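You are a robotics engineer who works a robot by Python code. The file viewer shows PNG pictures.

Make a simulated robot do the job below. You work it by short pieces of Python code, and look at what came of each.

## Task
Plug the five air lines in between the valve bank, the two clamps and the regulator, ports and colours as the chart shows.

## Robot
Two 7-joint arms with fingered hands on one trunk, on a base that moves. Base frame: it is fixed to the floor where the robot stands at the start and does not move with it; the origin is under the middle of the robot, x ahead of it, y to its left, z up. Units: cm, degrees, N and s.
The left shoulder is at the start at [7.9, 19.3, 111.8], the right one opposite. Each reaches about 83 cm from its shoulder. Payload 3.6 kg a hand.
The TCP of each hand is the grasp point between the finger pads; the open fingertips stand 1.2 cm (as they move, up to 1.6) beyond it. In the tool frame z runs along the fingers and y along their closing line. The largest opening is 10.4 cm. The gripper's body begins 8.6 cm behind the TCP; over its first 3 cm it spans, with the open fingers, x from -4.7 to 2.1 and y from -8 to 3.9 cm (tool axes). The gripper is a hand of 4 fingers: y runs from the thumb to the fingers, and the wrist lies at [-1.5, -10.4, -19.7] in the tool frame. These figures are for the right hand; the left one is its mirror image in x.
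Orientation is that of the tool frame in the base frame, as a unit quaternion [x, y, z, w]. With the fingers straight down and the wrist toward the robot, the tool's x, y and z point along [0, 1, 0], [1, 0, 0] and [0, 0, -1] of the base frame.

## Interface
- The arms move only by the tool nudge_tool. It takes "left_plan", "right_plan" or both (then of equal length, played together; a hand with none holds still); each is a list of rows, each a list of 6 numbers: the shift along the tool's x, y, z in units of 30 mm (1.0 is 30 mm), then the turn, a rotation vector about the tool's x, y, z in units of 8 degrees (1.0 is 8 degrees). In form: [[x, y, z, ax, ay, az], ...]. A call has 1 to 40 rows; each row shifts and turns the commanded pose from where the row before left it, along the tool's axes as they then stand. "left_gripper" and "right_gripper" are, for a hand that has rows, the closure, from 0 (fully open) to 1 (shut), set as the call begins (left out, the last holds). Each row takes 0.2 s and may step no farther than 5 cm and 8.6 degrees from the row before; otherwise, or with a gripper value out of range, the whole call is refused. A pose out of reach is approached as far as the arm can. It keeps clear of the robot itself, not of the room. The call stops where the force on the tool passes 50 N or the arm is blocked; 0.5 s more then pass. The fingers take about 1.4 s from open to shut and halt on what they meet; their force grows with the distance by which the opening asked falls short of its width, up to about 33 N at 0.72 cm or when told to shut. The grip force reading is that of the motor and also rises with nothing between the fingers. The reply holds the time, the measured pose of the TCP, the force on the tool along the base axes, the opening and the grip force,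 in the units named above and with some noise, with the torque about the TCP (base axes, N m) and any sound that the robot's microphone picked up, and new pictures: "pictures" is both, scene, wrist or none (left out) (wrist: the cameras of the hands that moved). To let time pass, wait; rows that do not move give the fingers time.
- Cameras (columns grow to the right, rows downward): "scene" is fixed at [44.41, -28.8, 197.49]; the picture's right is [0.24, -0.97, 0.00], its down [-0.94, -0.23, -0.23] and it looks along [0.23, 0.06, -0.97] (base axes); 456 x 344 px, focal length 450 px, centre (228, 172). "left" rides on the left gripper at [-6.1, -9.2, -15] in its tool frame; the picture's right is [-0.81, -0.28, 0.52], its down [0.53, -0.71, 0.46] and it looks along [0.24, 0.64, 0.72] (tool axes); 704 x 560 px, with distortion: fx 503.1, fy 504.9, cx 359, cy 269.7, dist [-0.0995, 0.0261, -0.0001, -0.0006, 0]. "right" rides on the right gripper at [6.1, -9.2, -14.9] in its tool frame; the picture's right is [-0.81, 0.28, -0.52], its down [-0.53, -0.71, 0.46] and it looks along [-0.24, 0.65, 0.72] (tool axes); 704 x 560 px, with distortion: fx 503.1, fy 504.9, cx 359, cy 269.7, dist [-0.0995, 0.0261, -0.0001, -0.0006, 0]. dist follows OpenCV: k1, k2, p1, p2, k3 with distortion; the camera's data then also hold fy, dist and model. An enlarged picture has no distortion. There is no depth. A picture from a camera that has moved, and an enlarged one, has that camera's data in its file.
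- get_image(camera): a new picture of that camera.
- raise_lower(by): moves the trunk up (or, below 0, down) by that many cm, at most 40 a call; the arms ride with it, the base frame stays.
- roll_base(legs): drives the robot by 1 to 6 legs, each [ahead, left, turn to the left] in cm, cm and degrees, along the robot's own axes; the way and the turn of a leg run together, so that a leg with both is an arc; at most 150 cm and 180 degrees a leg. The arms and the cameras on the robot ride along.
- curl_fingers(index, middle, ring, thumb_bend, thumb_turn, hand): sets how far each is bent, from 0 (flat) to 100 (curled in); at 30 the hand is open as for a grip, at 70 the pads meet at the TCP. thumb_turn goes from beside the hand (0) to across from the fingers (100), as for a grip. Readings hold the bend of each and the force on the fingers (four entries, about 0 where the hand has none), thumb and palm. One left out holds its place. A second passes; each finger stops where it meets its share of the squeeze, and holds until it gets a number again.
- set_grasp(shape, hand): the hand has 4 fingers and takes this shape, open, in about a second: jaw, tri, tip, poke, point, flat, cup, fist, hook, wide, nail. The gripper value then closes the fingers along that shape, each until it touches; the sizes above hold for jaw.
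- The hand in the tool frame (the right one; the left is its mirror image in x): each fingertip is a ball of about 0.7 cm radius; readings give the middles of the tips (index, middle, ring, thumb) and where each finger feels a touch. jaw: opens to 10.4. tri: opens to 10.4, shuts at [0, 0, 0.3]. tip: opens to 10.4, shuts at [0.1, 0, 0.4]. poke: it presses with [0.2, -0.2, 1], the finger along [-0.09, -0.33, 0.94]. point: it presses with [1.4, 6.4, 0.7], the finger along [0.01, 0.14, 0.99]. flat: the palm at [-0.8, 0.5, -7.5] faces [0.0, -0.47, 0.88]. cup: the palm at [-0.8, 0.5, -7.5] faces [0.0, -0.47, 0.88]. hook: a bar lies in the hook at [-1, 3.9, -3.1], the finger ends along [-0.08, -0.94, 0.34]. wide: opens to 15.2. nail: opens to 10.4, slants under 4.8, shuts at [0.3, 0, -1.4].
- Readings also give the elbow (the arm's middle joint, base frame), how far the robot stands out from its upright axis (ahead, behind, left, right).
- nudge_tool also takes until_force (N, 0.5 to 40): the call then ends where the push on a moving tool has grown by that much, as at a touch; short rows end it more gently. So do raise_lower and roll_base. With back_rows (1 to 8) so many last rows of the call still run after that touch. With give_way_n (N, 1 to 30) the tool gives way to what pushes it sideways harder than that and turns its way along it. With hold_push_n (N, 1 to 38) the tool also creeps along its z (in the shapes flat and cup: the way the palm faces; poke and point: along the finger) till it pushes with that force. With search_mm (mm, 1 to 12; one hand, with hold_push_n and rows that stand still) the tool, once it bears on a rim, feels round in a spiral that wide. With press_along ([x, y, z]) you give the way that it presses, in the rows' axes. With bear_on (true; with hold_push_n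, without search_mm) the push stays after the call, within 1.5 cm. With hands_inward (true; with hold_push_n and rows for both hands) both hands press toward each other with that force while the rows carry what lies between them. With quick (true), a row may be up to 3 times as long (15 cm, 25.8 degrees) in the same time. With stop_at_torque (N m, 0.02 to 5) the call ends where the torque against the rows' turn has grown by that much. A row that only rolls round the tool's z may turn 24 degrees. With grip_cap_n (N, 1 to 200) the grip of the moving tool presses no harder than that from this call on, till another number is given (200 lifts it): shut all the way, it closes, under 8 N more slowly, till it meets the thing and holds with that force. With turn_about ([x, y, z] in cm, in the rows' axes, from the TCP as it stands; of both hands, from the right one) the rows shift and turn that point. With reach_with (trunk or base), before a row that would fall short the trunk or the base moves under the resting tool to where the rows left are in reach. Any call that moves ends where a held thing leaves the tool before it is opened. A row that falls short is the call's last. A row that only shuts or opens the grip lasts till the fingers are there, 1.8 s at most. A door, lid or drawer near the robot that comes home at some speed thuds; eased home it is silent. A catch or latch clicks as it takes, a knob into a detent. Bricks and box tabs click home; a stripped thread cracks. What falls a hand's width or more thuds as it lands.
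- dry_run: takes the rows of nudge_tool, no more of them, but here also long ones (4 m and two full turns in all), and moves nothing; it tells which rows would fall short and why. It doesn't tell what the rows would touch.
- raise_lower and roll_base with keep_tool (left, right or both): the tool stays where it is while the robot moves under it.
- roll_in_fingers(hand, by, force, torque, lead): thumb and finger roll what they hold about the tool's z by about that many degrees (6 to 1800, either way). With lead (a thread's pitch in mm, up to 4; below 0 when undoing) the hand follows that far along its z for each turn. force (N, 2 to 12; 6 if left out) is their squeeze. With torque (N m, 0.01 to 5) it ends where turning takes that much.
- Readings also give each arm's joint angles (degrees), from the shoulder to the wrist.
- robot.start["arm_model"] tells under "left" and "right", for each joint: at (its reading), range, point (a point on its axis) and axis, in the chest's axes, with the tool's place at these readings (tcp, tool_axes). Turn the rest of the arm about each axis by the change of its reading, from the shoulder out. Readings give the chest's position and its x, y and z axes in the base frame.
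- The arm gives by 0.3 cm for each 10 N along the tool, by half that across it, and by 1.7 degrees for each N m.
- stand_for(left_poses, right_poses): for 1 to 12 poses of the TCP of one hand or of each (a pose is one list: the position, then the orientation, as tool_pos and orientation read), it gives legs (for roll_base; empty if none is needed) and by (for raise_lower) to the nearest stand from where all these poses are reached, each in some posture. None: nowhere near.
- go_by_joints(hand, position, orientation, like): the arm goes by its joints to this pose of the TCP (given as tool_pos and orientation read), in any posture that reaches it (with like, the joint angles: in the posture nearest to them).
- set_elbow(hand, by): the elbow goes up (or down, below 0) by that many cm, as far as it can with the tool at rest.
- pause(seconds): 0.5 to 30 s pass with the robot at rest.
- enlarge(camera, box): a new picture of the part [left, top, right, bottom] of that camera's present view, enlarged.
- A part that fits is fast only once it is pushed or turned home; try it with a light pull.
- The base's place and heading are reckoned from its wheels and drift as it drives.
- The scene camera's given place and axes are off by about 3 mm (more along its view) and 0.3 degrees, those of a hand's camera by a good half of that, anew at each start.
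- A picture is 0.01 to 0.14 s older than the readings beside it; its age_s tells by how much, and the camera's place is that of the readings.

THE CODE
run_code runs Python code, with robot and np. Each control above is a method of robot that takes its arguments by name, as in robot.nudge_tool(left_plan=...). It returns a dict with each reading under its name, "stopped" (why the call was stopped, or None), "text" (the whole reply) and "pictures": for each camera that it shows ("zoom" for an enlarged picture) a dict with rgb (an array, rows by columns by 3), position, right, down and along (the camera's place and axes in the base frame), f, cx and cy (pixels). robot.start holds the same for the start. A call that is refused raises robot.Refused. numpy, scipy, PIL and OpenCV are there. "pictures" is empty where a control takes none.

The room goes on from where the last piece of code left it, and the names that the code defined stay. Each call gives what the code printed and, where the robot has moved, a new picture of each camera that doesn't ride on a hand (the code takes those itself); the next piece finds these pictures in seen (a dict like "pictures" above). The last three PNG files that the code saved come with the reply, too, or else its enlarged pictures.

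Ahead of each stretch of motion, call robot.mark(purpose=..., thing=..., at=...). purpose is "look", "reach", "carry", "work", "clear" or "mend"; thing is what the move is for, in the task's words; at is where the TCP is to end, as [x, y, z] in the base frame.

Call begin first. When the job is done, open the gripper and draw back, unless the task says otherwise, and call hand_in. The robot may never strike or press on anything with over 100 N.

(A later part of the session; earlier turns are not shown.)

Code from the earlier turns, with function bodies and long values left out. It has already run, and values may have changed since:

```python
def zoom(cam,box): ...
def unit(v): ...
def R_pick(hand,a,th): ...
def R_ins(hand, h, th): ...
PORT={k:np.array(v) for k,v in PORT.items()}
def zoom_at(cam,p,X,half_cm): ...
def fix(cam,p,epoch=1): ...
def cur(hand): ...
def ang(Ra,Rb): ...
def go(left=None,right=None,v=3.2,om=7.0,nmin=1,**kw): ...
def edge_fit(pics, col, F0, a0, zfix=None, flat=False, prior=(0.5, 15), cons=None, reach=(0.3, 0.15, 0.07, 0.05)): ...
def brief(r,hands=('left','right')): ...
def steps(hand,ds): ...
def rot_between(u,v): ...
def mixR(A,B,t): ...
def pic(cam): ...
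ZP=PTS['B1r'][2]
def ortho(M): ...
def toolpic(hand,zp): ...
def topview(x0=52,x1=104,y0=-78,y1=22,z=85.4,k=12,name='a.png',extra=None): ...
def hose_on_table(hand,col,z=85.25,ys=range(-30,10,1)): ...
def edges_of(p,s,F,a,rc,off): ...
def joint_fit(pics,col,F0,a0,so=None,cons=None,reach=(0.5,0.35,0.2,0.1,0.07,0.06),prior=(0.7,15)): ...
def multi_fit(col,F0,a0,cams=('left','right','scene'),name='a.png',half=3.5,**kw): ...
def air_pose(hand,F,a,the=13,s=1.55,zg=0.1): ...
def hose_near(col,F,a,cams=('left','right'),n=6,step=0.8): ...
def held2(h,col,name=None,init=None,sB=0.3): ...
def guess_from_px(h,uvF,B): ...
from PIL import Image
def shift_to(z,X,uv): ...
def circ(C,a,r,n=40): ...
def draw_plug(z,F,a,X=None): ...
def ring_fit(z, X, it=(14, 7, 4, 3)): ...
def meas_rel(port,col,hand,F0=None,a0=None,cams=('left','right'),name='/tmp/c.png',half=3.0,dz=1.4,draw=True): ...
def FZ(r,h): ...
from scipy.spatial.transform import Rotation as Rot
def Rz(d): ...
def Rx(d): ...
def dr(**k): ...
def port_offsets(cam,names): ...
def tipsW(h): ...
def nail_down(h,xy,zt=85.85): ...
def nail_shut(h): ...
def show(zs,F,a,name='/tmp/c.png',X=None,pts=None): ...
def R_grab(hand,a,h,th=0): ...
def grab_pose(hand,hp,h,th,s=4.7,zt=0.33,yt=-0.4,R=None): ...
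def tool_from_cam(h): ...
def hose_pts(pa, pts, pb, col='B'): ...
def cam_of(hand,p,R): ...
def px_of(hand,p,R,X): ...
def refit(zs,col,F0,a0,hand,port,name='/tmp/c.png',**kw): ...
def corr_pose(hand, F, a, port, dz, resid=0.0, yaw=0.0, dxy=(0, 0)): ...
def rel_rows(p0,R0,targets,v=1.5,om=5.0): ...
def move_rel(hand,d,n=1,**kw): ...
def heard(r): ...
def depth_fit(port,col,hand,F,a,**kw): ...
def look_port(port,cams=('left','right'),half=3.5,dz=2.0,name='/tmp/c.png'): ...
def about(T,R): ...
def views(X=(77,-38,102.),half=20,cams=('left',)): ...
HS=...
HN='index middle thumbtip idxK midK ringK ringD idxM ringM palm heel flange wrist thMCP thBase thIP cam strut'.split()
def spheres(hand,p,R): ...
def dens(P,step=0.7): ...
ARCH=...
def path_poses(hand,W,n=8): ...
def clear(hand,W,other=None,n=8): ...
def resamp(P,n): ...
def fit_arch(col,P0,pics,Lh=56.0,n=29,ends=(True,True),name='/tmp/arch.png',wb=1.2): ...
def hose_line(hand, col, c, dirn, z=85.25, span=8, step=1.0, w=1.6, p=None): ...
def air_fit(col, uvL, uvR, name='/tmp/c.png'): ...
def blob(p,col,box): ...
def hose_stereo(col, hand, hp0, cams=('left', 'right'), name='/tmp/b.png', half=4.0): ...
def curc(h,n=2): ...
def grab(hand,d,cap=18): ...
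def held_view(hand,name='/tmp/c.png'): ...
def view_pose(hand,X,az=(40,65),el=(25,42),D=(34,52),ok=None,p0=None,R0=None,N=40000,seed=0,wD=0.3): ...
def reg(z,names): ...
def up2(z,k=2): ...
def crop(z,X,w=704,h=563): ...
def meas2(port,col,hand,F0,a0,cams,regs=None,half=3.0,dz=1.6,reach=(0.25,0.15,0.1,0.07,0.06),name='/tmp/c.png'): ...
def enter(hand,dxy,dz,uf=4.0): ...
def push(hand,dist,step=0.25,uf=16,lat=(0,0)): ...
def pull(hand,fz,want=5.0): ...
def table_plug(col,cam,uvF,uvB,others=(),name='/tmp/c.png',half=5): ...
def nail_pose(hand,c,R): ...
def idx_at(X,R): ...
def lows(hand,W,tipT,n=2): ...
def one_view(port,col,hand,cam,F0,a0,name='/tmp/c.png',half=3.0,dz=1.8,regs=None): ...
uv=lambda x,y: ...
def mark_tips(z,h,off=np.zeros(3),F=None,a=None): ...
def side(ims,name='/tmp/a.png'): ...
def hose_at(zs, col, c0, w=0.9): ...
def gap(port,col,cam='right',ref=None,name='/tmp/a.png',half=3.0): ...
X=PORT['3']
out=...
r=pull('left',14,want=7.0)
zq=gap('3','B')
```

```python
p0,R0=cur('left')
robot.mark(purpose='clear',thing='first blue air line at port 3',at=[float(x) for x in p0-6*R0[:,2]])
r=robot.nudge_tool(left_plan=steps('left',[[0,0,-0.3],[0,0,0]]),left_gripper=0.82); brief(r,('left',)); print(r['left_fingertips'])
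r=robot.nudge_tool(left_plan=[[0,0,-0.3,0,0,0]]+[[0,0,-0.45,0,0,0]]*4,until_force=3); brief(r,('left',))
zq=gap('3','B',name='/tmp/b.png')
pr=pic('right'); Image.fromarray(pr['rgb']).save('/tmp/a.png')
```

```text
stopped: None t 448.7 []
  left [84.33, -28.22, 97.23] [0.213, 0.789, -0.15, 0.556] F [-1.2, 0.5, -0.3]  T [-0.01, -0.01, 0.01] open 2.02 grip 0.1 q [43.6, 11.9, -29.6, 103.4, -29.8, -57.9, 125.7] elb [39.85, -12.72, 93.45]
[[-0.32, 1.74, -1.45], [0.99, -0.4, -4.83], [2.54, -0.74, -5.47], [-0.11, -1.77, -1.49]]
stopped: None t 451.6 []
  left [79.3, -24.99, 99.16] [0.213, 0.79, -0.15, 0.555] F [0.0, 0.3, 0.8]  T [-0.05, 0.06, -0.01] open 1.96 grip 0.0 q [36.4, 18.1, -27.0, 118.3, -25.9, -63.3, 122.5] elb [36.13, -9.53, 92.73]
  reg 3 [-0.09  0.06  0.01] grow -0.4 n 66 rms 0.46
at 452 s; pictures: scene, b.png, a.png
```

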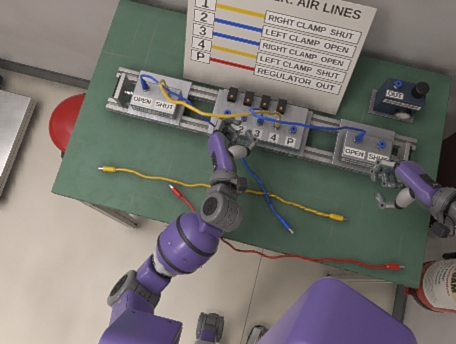

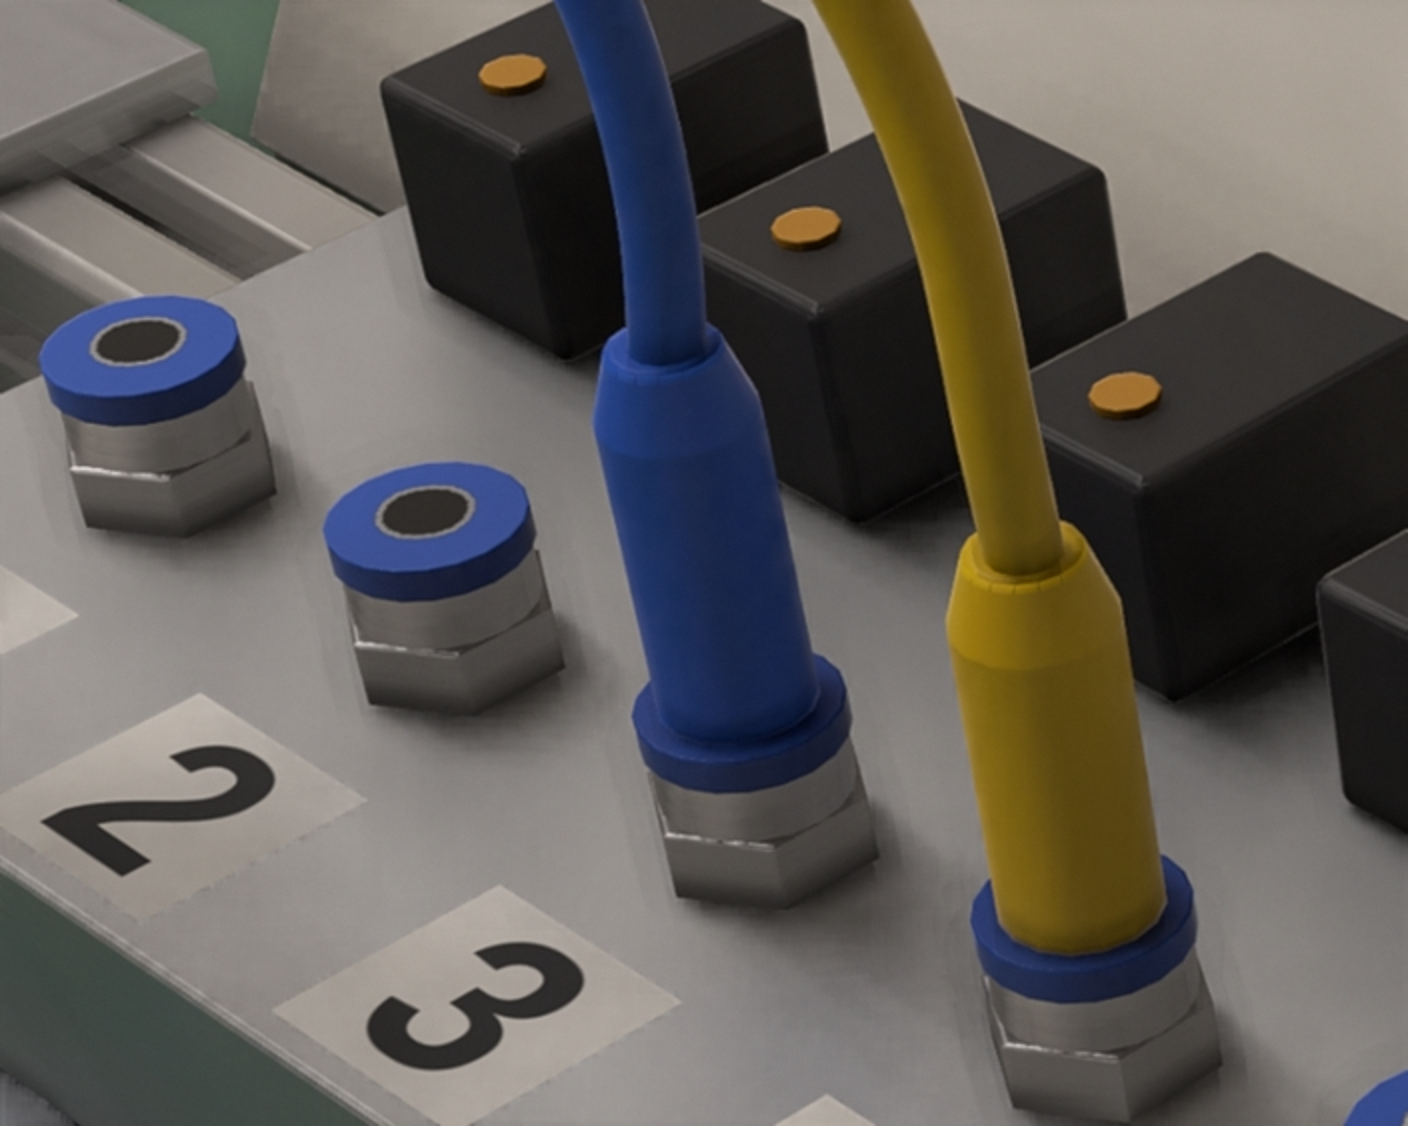

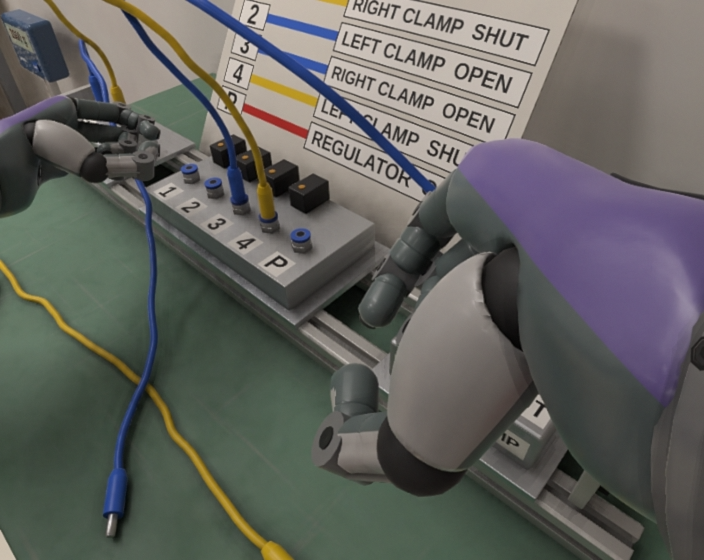

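```python
ps=pic('scene')
z1=up2(zoom_at('scene',ps,PORT['RO']+[0,0,2],4),2); z2=zoom_at('right',pr,PORT['RO']+[0,0,4],5)
dn=np.array([0,0,-1.])
side([draw_plug(z1,PORT['RO'],dn),draw_plug(z2,PORT['RO'],dn)]); side([Image.fromarray(z1['rgb']),Image.fromarray(z2['rgb'])],'/tmp/b.png')
Image.fromarray(zoom('scene',[200,70,428,242])['rgb']).resize((1140,860),Image.BICUBIC).save('/tmp/c.png')
```

```text
at 452 s; pictures: a.png, b.png, c.png
```

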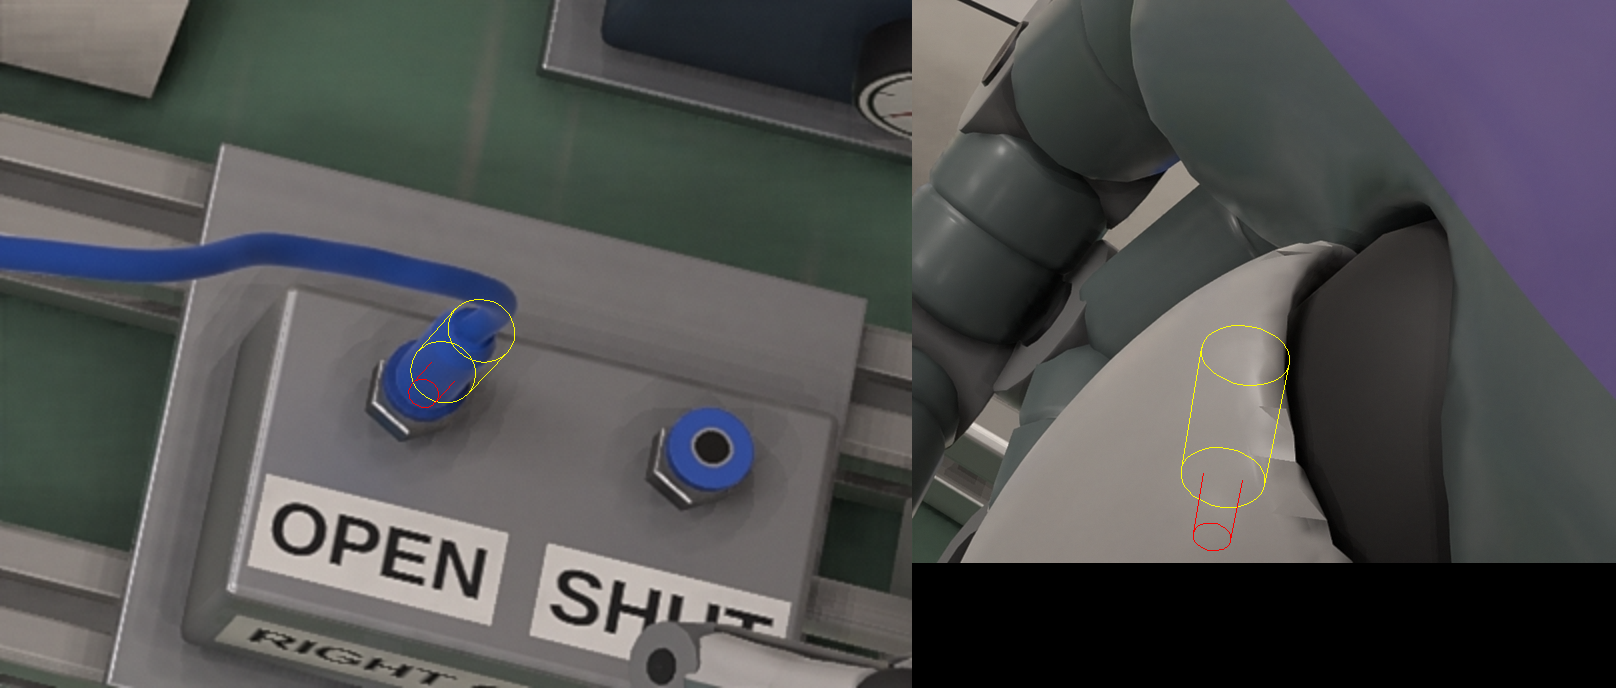

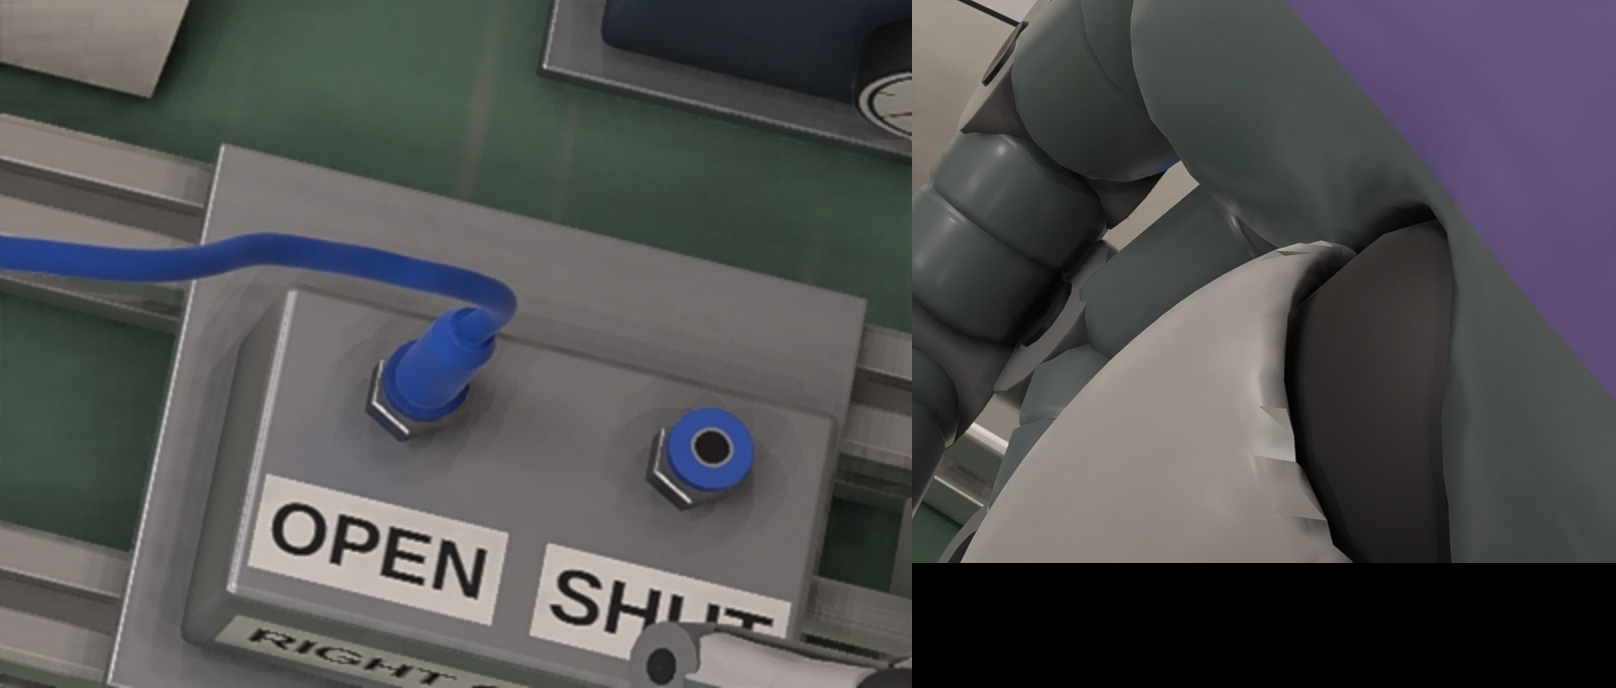

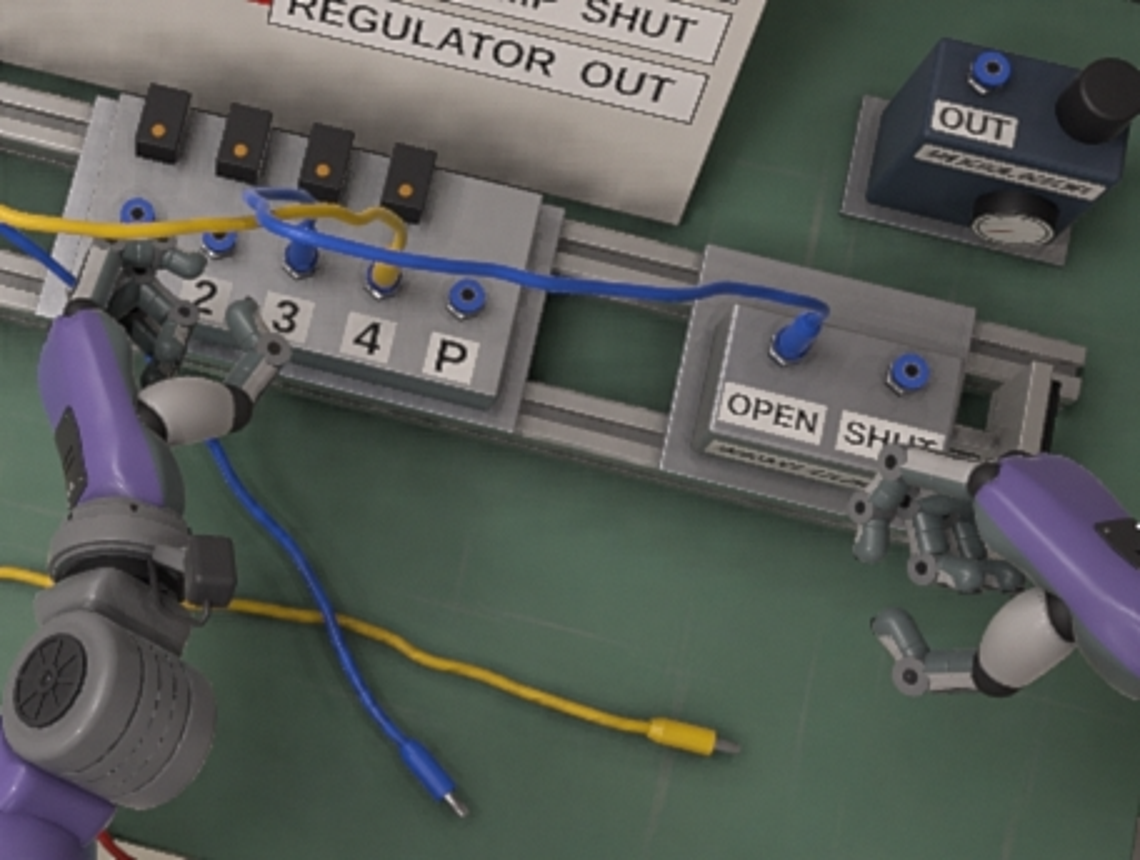

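```python
pl=pic('left'); zs1=fix('scene',zoom('scene',[130,50,400,254]))
ARCH['B1']=fit_arch('B',ARCH['B1'],[pr,ps,zs1,pl],Lh=60,name='/tmp/b.png'); print(np.round(ARCH['B1'][::2],1).tolist())
ARCH['Y2']=fit_arch('Y',ARCH['Y2'],[pr,ps,zs1,pl],Lh=60,name='/tmp/a.png'); print(np.round(ARCH['Y2'][::2],1).tolist())
FT,aT,zs=table_plug('B','right',(114,512),(119,474),others=('scene',))
hl=hose_line('right','B',FT-6*aT,aT,span=4,p=zs[0]); print(hl)
print(HN,HS)
```

```text
[[83.6, -27.6, 92.7], [83.4, -27.7, 97.0], [83.0, -27.0, 101.2], [81.5, -25.6, 104.9], [79.6, -25.1, 108.7], [77.5, -26.3, 112.2], [76.2, -29.3, 114.7], [76.1, -33.5, 115.1], [77.0, -37.3, 113.6], [78.2, -40.5, 111.0], [79.9, -43.3, 108.2], [81.7, -46.1, 105.5], [83.2, -48.7, 102.4], [84.1, -50.9, 98.7], [84.4, -51.7, 94.5]]
[[83.5, -31.8, 92.7], [83.6, -31.9, 97.0], [82.9, -31.4, 101.3], [81.5, -30.1, 105.2], [79.8, -28.2, 108.7], [77.6, -25.4, 111.2], [75.8, -21.8, 112.7], [75.1, -17.6, 113.1], [75.6, -13.5, 112.6], [76.8, -9.7, 110.9], [78.7, -6.8, 108.4], [81.3, -5.1, 105.4], [84.0, -4.5, 102.1], [85.3, -3.9, 98.1], [85.2, -3.5, 93.9]]
plug [ 60.38 -40.9   85.53] [-0.62 -0.79  0.  ] yaw -128
[[ -1.    64.55 -35.28   0.66]
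 [  0.    63.83 -35.99   0.64]
 [  1.    63.18 -36.75   0.64]
 [  2.    62.62 -37.58   0.62]
 [  3.    62.08 -38.42   1.28]
 [  4.    61.5  -39.24   1.42]]
['index', 'middle', 'thumbtip', 'idxK', 'midK', 'ringK', 'ringD', 'idxM', 'ringM', 'palm', 'heel', 'flange', 'wrist', 'thMCP', 'thBase', 'thIP', 'cam', 'strut'] [[  0.8   1.5   0.2   0.9]
 [ -0.9   1.5   0.2   0.9]
 [  0.1  -1.8   0.    0.9]
 [  0.9   4.3  -3.3   1. ]
 [ -0.9   4.3  -3.5   1. ]
 [ -2.7   3.8  -4.3   1. ]
 [ -2.6   1.2  -3.8   1. ]
 [  0.9   2.8  -7.3   1.4]
 [ -2.9   2.6  -7.6   1.4]
 [ -1.    0.3  -9.3   3.2]
 [ -1.2  -2.3 -11.5   3.3]
 [ -1.5  -5.5 -14.    3.6]
 [ -1.5 -10.4 -19.7   5.2]
 [  0.3  -5.8  -6.    1.6]
 [  0.3  -3.   -8.    2.1]
 [  0.2  -4.3  -2.5   1. ]
 [  6.1  -9.6 -15.8   2.3]
 [  3.5  -7.5 -15.    1. ]]
at 452 s; pictures: c.png
```

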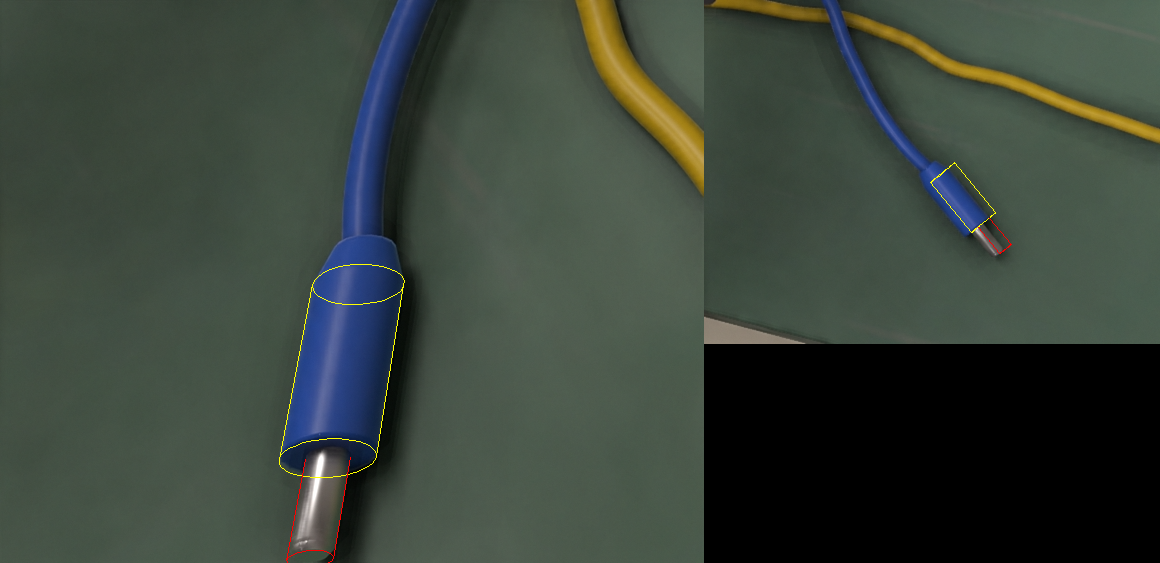

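```python
def roll_path(R0,R1,at,amid,ts,rolls):
    # orientations whose plug axis runs a0 -> amid -> a1, with the roll about the plug shared out as in rolls
    a0=R0@at; a1=R1@at
    def ax(t): return unit((1-t)**2*a0+2*t*(1-t)*(2*amid-0.5*(a0+a1))+t*t*a1)
    def carry(t):
        R=R0.copy(); prev=a0
        for u in np.linspace(0,t,30)[1:]:
            n=ax(u); R=rot_between(prev,n)@R; prev=n
        return R
    rv=Rot.from_matrix(R1@carry(1).T).as_rotvec(); phi=rv@a1; print('roll',np.degrees(phi))
    return [Rot.from_rotvec(ax(t)*phi*w).as_matrix()@carry(t) for t,w in zip(ts,rolls)]
CP=FT-4.75*aT; CP[:2]=[63.15,-37.0]
aH=unit([-0.6,-0.8,0]); RT=R_pick('right',aH,8)
hov=nail_pose('left',[CP[0],CP[1],85.7+3.6],RT); pk=nail_pose('left',[CP[0],CP[1],85.7],RT)
p0,R0=cur('left')
Wp=[(np.array([72,-30,97.]),mixR(R0,RT,0.45)),(np.array([65.5,-35.5,92.]),mixR(R0,RT,0.88)),(hov,RT)]
print(ang(R0,RT)); clear('left',Wp); dr(left=Wp)
FtT=np.array([-5.0,-0.25,-0.1]); atT=unit([-0.99,0,0.14]); pinT=np.array([-0.27,-0.25,-0.8])
RI=R_ins('right',-25,8); pI=PORT['2']+[0,0,2.6]-RI@(FtT+1.4*atT)
Rs=roll_path(RT,RI,atT,unit([-0.2,-0.68,-0.7]),[0.15,0.45,0.78,0.97],[0.1,0.4,0.75,0.95])
pins=[np.array(v) for v in([65.5,-35,93],[71,-30.5,98.5],[76.5,-25.5,101],[80.5,-22.8,101.8])]
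Wc=[(pk+[0,0,4],RT)]+[(q-R@pinT,R) for q,R in zip(pins,Rs)]+[(pI,RI)]
for p,R in Wc: 
    w=p+R@[1.5,-10.4,-19.7]; print(p,'tip',p+R@(FtT+1.4*atT),'wrist',w,'d %.0f'%np.linalg.norm(w-[28.3,-17.5,111.8]),'cam',p+R@[-6.1,-9.6,-15.8],'x',R[:,0],'z',R[:,2])
```

```text
110.61646914186025
CLEAR left {'B1': (3.2, 'index', 0.12, [83.0, -27.0, 101.0]), 'Y2': (6.2, 'thumbtip', 0.12, [83.0, -31.0, 101.0]), 'B2': (1.6, 'middle', 3.0, [65.0, -36.0, 85.0]), 'right': (15.8, 'idxM', 2.62, [71.0, -53.0, 105.0])}
DRY: every row is in reach
roll 92.79947837577747
[ 63.2  -36.94  88.33] tip [ 59.2  -41.86  89.12] wrist [ 57.41 -27.31 107.63] d 31 cam [ 53.21 -34.25 104.82] x [ 0.59  0.79 -0.14] z [-0.08 -0.11 -0.99]
[ 66.01 -34.89  92.29] tip [ 62.6  -40.21  91.36] wrist [ 53.9  -28.54 109.94] d 28 cam [ 51.56 -35.38 105.32] x [0.5  0.85 0.12] z [ 0.21  0.02 -0.98]
[ 71.84 -30.35  98.27] tip [ 69.59 -34.95  94.45] wrist [ 51.64 -25.21 106.29] d 25 cam [ 52.44 -30.88  99.9 ] x [0.34 0.75 0.57] z [ 0.76  0.14 -0.64]
[ 77.33 -25.71 101.19] tip [ 76.14 -27.81  95.28] wrist [ 58.57 -13.65 102.22] d 32 cam [ 60.83 -17.52  94.9 ] x [0.2  0.36 0.91] z [ 0.98 -0.1  -0.18]
[ 81.19 -23.31 101.98] tip [ 80.49 -23.17  95.63] wrist [ 66.74  -6.63 105.35] d 40 cam [69.04 -8.82 97.38] x [0.14 0.01 0.99] z [ 0.93 -0.35 -0.13]
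[ 84.29 -24.   101.6 ] tip [ 83.67 -23.44  95.27] wrist [ 71.19  -6.42 105.83] d 45 cam [73.39 -8.33 97.76] x [ 0.13 -0.06  0.99] z [ 0.9  -0.42 -0.14]
at 452 s; pictures: scene
```

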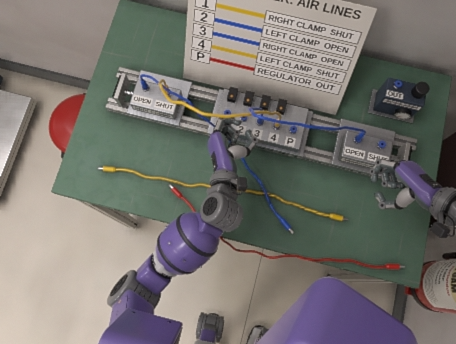

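```python
def drl(hand,W,v=4.0,om=11):
    p0,R0=cur(hand)
    while True:
        rows=rel_rows(p0,R0,W,v=v,om=om)
        if len(rows)<=40: break
        v*=1.1; om*=1.1
    r=robot.dry_run(**{hand+'_plan':rows}); cum=np.cumsum([len(rel_rows(*(([p0,R0] if i==0 else W[i-1])),[W[i]],v=v,om=om)) for i in range(len(W))])
    print('rows at waypoints',cum.tolist(),'DRY:',r['text'][:500]); return 'every row is in reach' in r['text']
drl('left',Wp+[(pk,RT)]+Wc+[(pI-[0,0,4.5],RI)])
_=clear('left',Wp+[(pk,RT)]+Wc+[(pI-[0,0,4.0],RI)])
```

```text
rows at waypoints [5, 10, 12, 13, 14, 16, 20, 24, 27, 28, 30] DRY: every row is in reach
left fingertips at the last pose, as now bent (base frame): [[82.2, -25.1, 97.1], [80.3, -21.8, 98.7], [79.9, -21.3, 100.4], [83.6, -21.9, 97.2]]
CLEAR left {'B1': (0.1, 'middle', 9.62, [82.0, -26.0, 103.0]), 'Y2': (2.2, 'wrist', 10.0, [78.0, -8.0, 110.0]), 'B2': (0.3, 'thBase', 11.0, [79.0, -16.0, 96.0]), 'right': (15.0, 'idxM', 6.0, [71.0, -53.0, 105.0])}
at 452 s; pictures: scene
```

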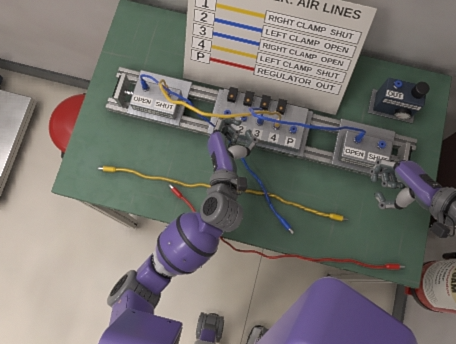

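```python
robot.mark(purpose='reach',thing='second blue air line, loose end',at=[float(x) for x in pk])
r=go(left=Wp,left_gripper=0.82); print(r['left_fingertips'],tipsW('left'))
pl=pic('left'); pr=pic('right')
zl=zoom_at('left',pl,FT-2.5*aT,4.5); zr=zoom_at('right',pr,FT-2.5*aT,5)
out=edge_fit([zl],'B',FT,aT,zfix=ZP,flat=True); FTl,aTl=np.array(out[0]),unit(np.array(out[1])); print('left cam',FTl,aTl,out[3])
print(hose_line('left','B',FTl-4.75*aTl,aTl,span=2,step=0.5,p=zl,z=85.45))
side([mark_tips(zl,'left',F=FTl,a=aTl),mark_tips(zr,'left',F=FTl,a=aTl)])
```

```text
stopped: None t 455.7 []
  left [63.22, -37.0, 88.01] [0.892, 0.447, -0.061, 0.03] F [-0.5, 0.3, -0.5]  T [-0.01, 0.0, 0.03] open 1.96 grip 0.1 q [70.9, 38.4, -68.7, 120.1, 40.6, -65.2, 41.4] elb [46.79, -0.57, 104.56]
   left err [ 0.02 -0.06  0.08] 0.23 rows 19
[[-0.32, 1.74, -1.45], [0.93, -0.34, -4.67], [2.54, -0.74, -5.47], [-0.15, -1.7, -1.48]] [array([ 64.54, -38.14,  89.49]), array([ 63.88, -35.55,  92.51]), array([ 64.58, -33.95,  93.09]), array([ 61.89, -35.94,  89.5 ])]
left cam [ 59.95 -40.99  85.53] [-0.62 -0.79  0.  ] 11.8
[[ -0.5   63.38 -37.01   0.26]
 [  0.    62.81 -37.19   0.66]
 [  0.5   62.5  -37.59   0.66]
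 [  1.    62.23 -38.01   0.68]
 [  1.5   62.02 -38.48   0.92]
 [  2.    61.69 -38.86   1.36]]
at 456 s; pictures: scene, a.png
```

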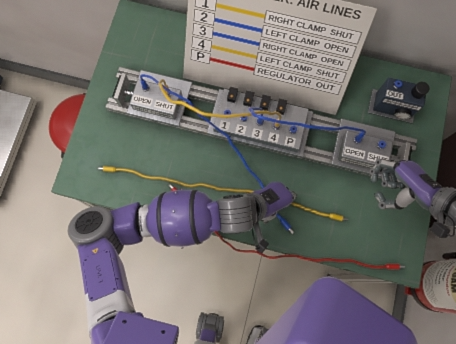

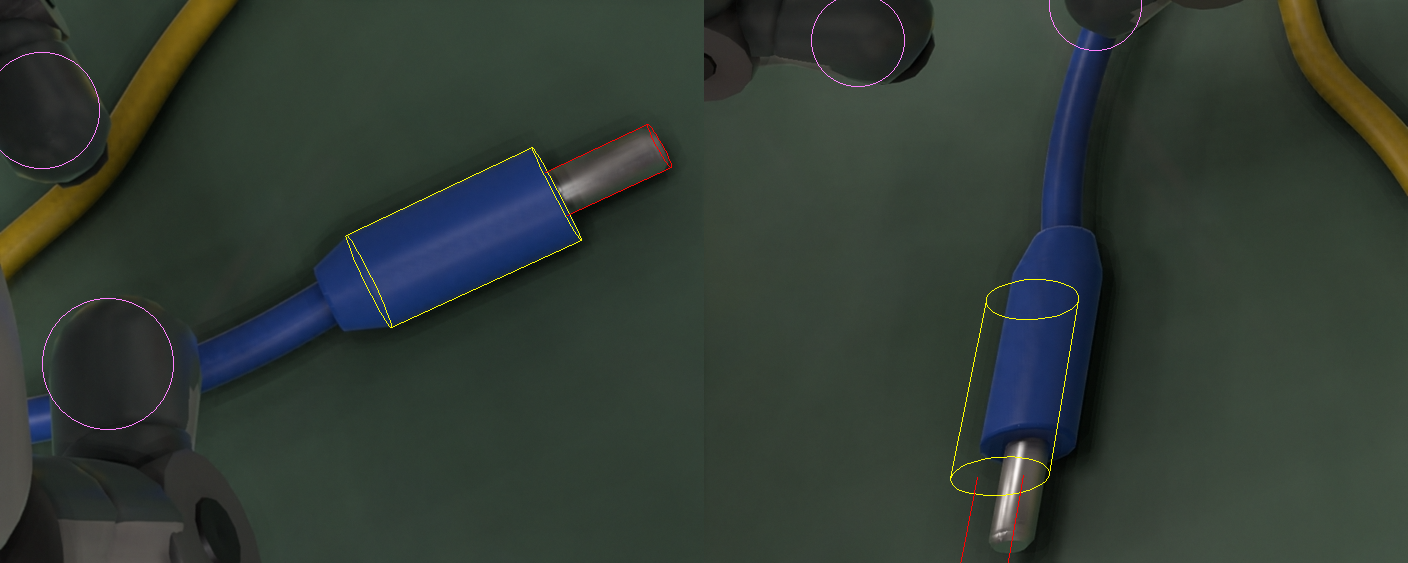

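```python
r=nail_down('left',(62.99,-37.22),zt=85.7)
zl=zoom('left',[260,200,600,470]); side([Image.fromarray(zl['rgb'])],'/tmp/b.png')
if r['stopped']:
    r=nail_shut('left')
    zl=zoom('left',[260,200,600,470]); zr=zoom_at('right',pic('right'),FT-3.5*aT,5); side([Image.fromarray(zl['rgb']),Image.fromarray(zr['rgb'])])
```

```text
stopped: stopped in row 7 (left hand): the force on the tool changed by as much as was asked; the commanded pose now lies on the row's line, as far along as the tool got t 458.4 []
  left [63.02, -37.29, 84.24] [0.892, 0.446, -0.061, 0.032] F [0.4, 0.0, 1.3]  T [-0.02, 0.0, -0.02] open 1.96 grip 0.0 q [66.9, 37.4, -70.3, 116.5, 36.0, -61.0, 40.7] elb [45.44, -1.03, 102.53]
  left index [ 64.34 -38.43  85.72] thumb [ 61.69 -36.22  85.72] touch []
stopped: None t 459.9 []
  left [63.07, -37.27, 84.21] [0.892, 0.447, -0.061, 0.032] F [0.5, -0.7, 3.6] [0.02, -0.08, 3.72] T [0.04, 0.0, -0.02] open 0.23 grip 4.9 q [66.8, 37.4, -70.2, 116.4, 36.0, -60.9, 40.6] elb [45.44, -1.03, 102.53]
  left index [ 63.51 -37.75  85.58] thumb [ 62.01 -36.57  85.71] touch [array([ 63.35, -37.73,  84.98]), array([ 62.62, -36.7 ,  84.99])]
[[-0.31, 0.64, -1.34], [0.93, -0.43, -4.84], [2.47, -0.67, -5.79], [-0.28, -1.26, -1.48]]
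at 460 s; pictures: scene, b.png, a.png
```

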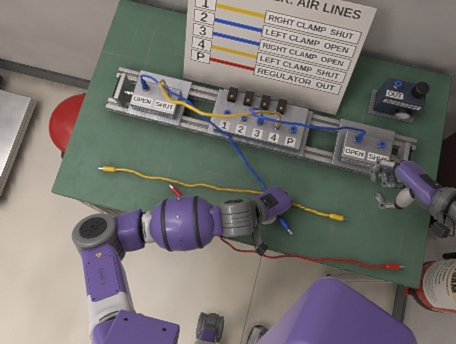

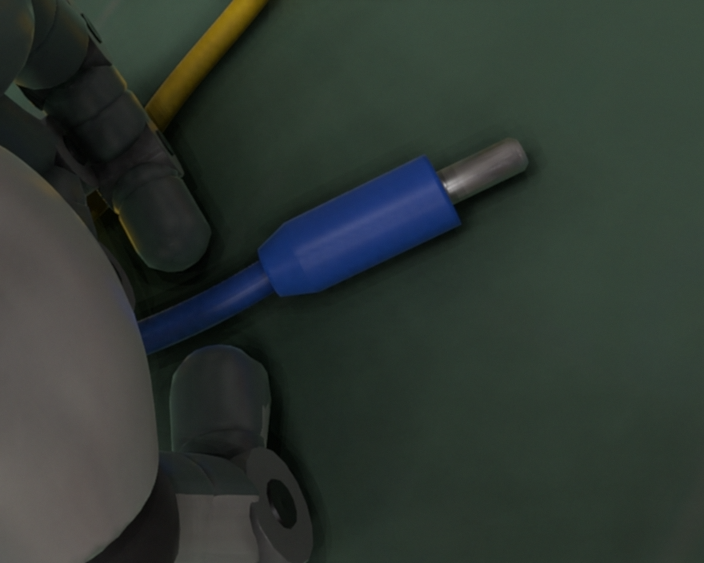

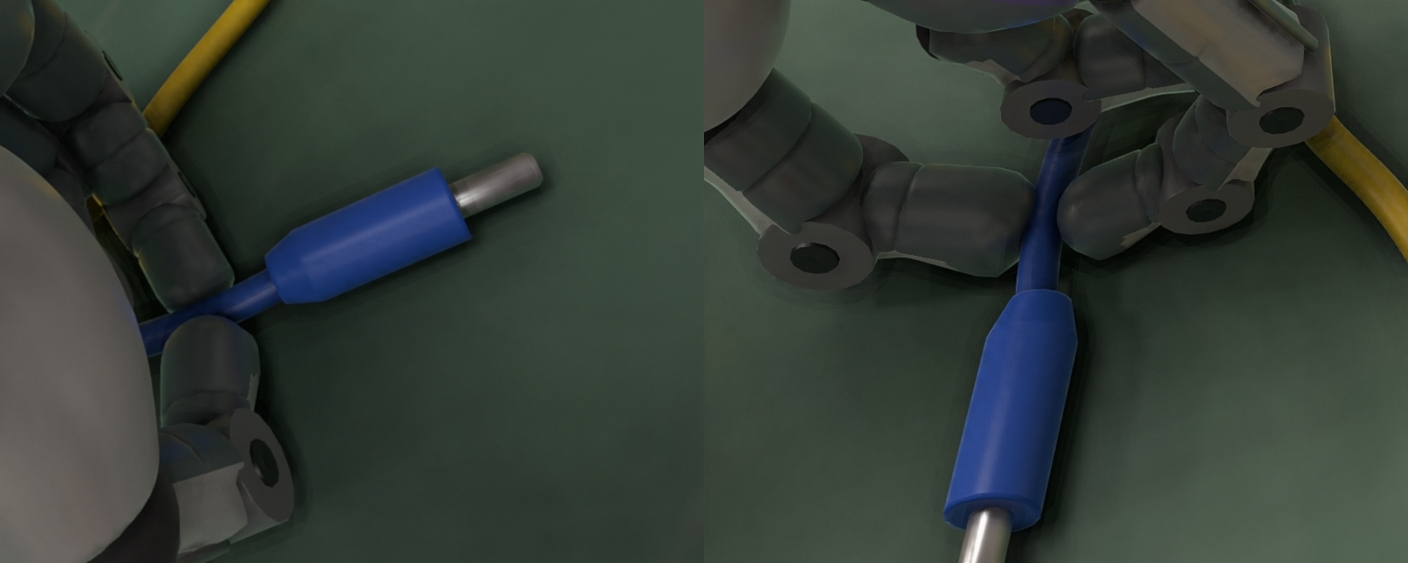

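```python
robot.mark(purpose='carry',thing='second blue air line, plug to port 2',at=[float(x) for x in pI])
r=robot.nudge_tool(left_plan=steps('left',[[0.05,0.07,0.8]]*5),grip_cap_n=20); brief(r,('left',)); print(r['left_fingertips'])
def inhand(hand,col,Ft,at,cams,name='/tmp/a.png',half=4.5,reach=(0.6,0.4,0.25,0.12,0.07,0.06)):
    p,R=curc(hand,1); F0=p+R@Ft; a0=R@at
    zs=[zoom_at(c,pic(c),F0-1.5*a0,half) for c in cams]
    out=joint_fit(zs,col,F0,a0,so=[1e-3]+[0.15]*(len(zs)-1),reach=reach); F,a=out[0],unit(out[1])
    print('F',F,'a',a,'inhand',R.T@(F-p),R.T@a,'cost',out[5],out[4]); show(out[3],F,a,name); return R.T@(F-p),R.T@a
FtT,atT=inhand('left','B',np.array([-5.0,-0.25,-0.1]),unit([-0.99,0,0.14]),('left','right'))
```

```text
stopped: None t 461.4 []
  left [62.97, -36.86, 88.19] [0.892, 0.446, -0.061, 0.032] F [-0.2, -0.7, 0.5]  T [-0.02, 0.03, 0.0] open 0.03 grip 9.5 q [70.1, 38.5, -67.8, 120.6, 40.4, -65.7, 41.1] elb [46.77, -0.71, 104.31]
[[-0.5, 0.53, -1.31], [0.93, -0.17, -5.88], [2.51, -0.38, -6.53], [-0.3, -1.08, -1.43]]
F [ 59.64 -40.05  88.68] a [-0.72 -0.69 -0.13] inhand [-4.79 -0.81  0.13] [-0.95 -0.16  0.26] cost 15.8 [[ 0.    0.  ]
 [ 0.12 -0.19]]
at 461 s; pictures: scene, a.png
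```

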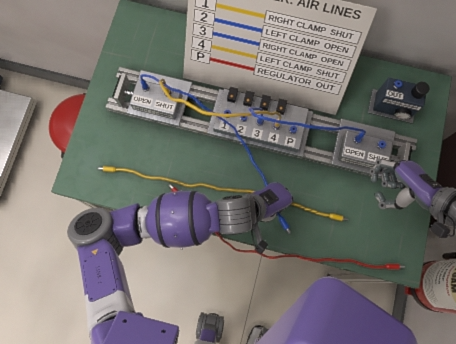

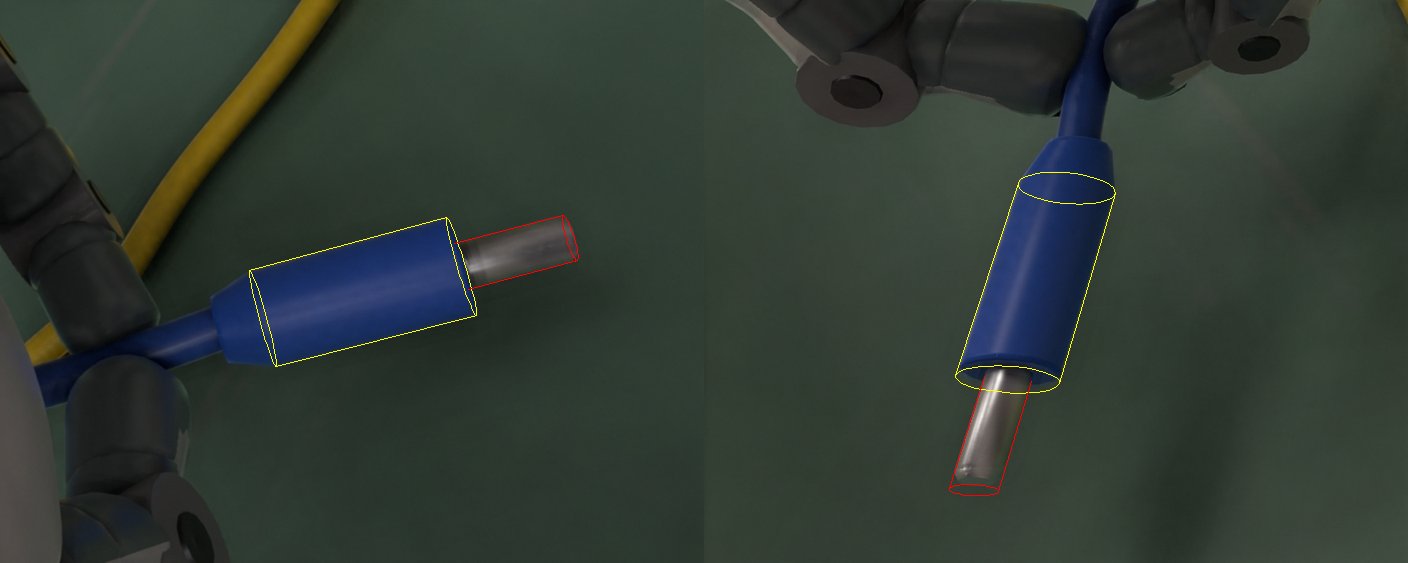

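```python
p0,R0=cur('left'); RI=R_ins('right',-22,9); at0=unit([-0.985,-0.05,0.16]); Ft0=np.array([-4.85,-0.5,-0.1])
pI=PORT['2']+[0,0,2.4]-RI@(Ft0+1.4*at0)
Rs=roll_path(R0,RI,at0,unit([-0.25,-0.66,-0.7]),[0.15,0.45,0.78,0.97],[0.1,0.4,0.75,0.95])
pins=[np.array(v) for v in([66,-34.5,93.5],[71.5,-30.5,98.5],[76,-25.5,100.7],[80,-22.8,101.2])]
Wc=[(q-R@pinT,R) for q,R in zip(pins,Rs)]+[(pI,RI)]
clear('left',Wc[:3])
if dr(left=Wc[:3]):
    r=go(left=Wc[:3],v=2.0,om=6,until_force=4); print(r['left_fingertips'])
    pl=pic('left'); pr=pic('right'); side([Image.fromarray(pl['rgb']),Image.fromarray(pr['rgb'])])
    Image.fromarray(zoom('scene',[110,50,338,222])['rgb']).resize((1140,860),Image.BICUBIC).save('/tmp/b.png')
```

```text
roll 85.78722754224019
CLEAR left {'B1': (3.9, 'middle', 3.0, [81.0, -26.0, 105.0]), 'Y2': (5.0, 'middle', 3.0, [81.0, -30.0, 105.0]), 'B2': (2.3, 'middle', 0.12, [65.0, -36.0, 85.0]), 'right': (15.3, 'idxM', 1.0, [71.0, -53.0, 105.0])}
DRY: every row is in reach
stopped: None t 470.9 []
  left [77.18, -25.61, 100.94] [0.773, 0.124, 0.602, 0.158] F [0.5, 0.0, -0.2]  T [0.04, 0.01, 0.03] open 0.02 grip 8.8 q [58.0, 57.7, -58.7, 115.4, -65.6, -14.9, 60.3] elb [38.81, 7.01, 106.7]
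   left err [0.34 0.09 0.08] 0.3 rows 20
[[-0.37, 0.61, -1.28], [0.93, -0.17, -5.88], [2.51, -0.38, -6.53], [-0.3, -1.08, -1.43]]
at 471 s; pictures: scene, a.png, b.png
```

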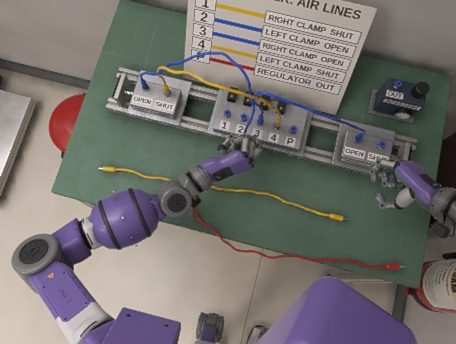

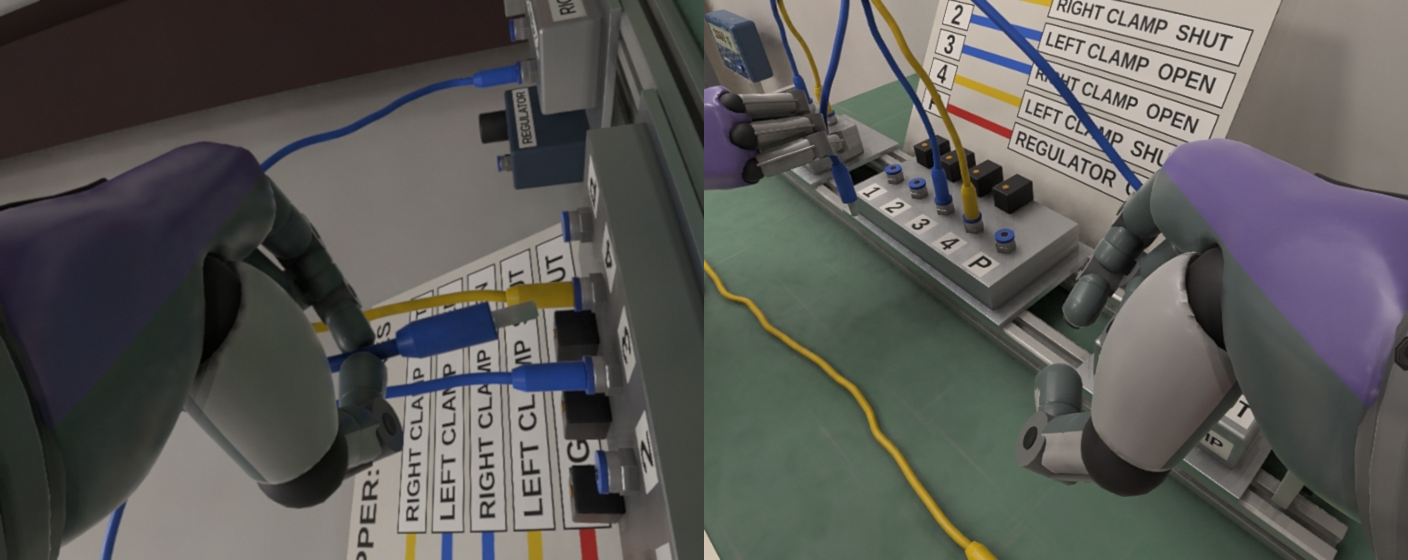

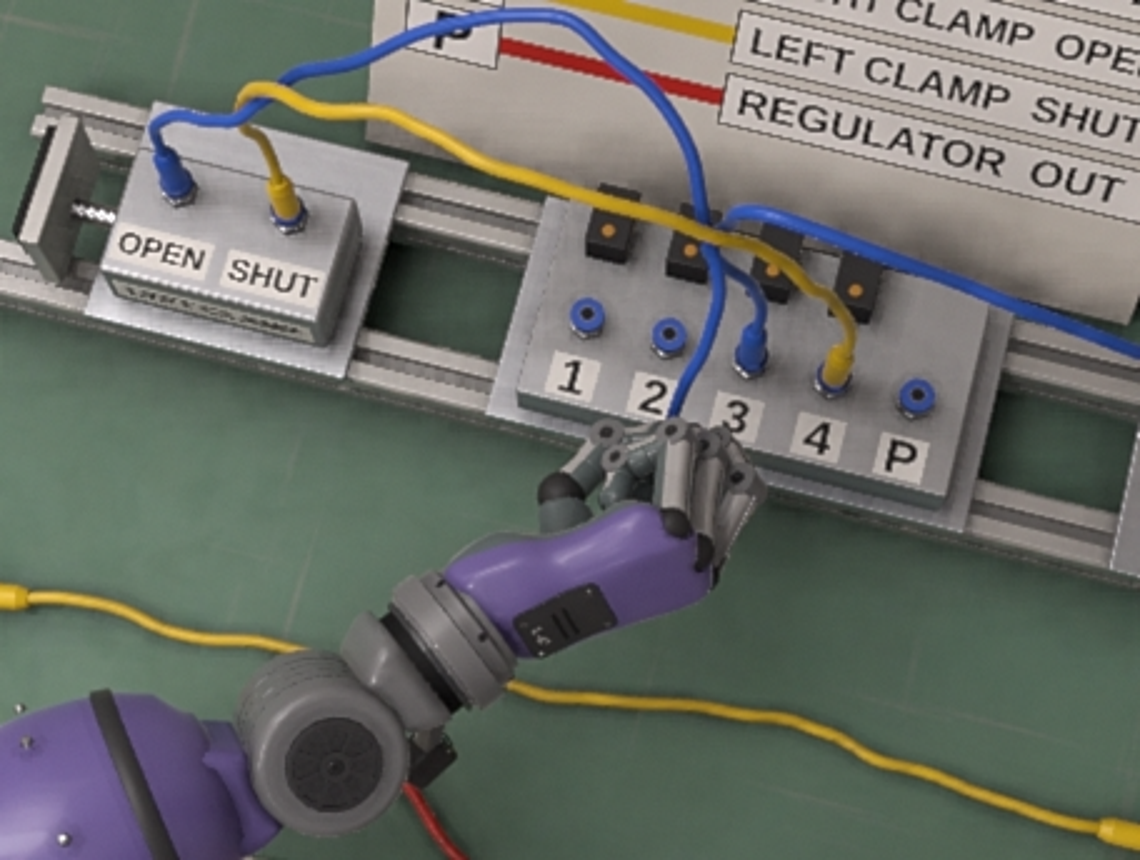

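```python
ps=pic('scene'); zs1=fix('scene',zoom('scene',[110,20,338,192]))
p0,R0=cur('left'); pin=p0+R0@pinT
g=np.array([PORT['LO'],PORT['LO']+[0,0,4.5],[85.5,0,102],[86,-4,104],[88,-9,107],[89,-15,110],[87,-21,111],[82,-24,109],[78,-25,105],pin])
ARCH['B2']=fit_arch('B',g,[pr,ps,zs1,pl],Lh=55.3,ends=(True,True),name='/tmp/b.png'); print(np.round(ARCH['B2'][::2],1).tolist())
za=zoom('left',[440,30,580,141]); zb=zoom('left',[480,250,680,409]); side([Image.fromarray(np.rot90(za['rgb'],-1)),Image.fromarray(np.rot90(zb['rgb'],-1))])
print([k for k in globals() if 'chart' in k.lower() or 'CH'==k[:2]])
```

```text
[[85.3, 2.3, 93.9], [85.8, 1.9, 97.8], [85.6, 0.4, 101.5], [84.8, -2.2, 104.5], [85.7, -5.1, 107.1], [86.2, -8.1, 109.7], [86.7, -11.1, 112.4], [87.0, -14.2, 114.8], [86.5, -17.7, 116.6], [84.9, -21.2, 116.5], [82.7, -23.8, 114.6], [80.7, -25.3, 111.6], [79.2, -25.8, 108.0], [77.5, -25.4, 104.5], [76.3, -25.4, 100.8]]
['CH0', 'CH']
at 471 s; pictures: a.png
```

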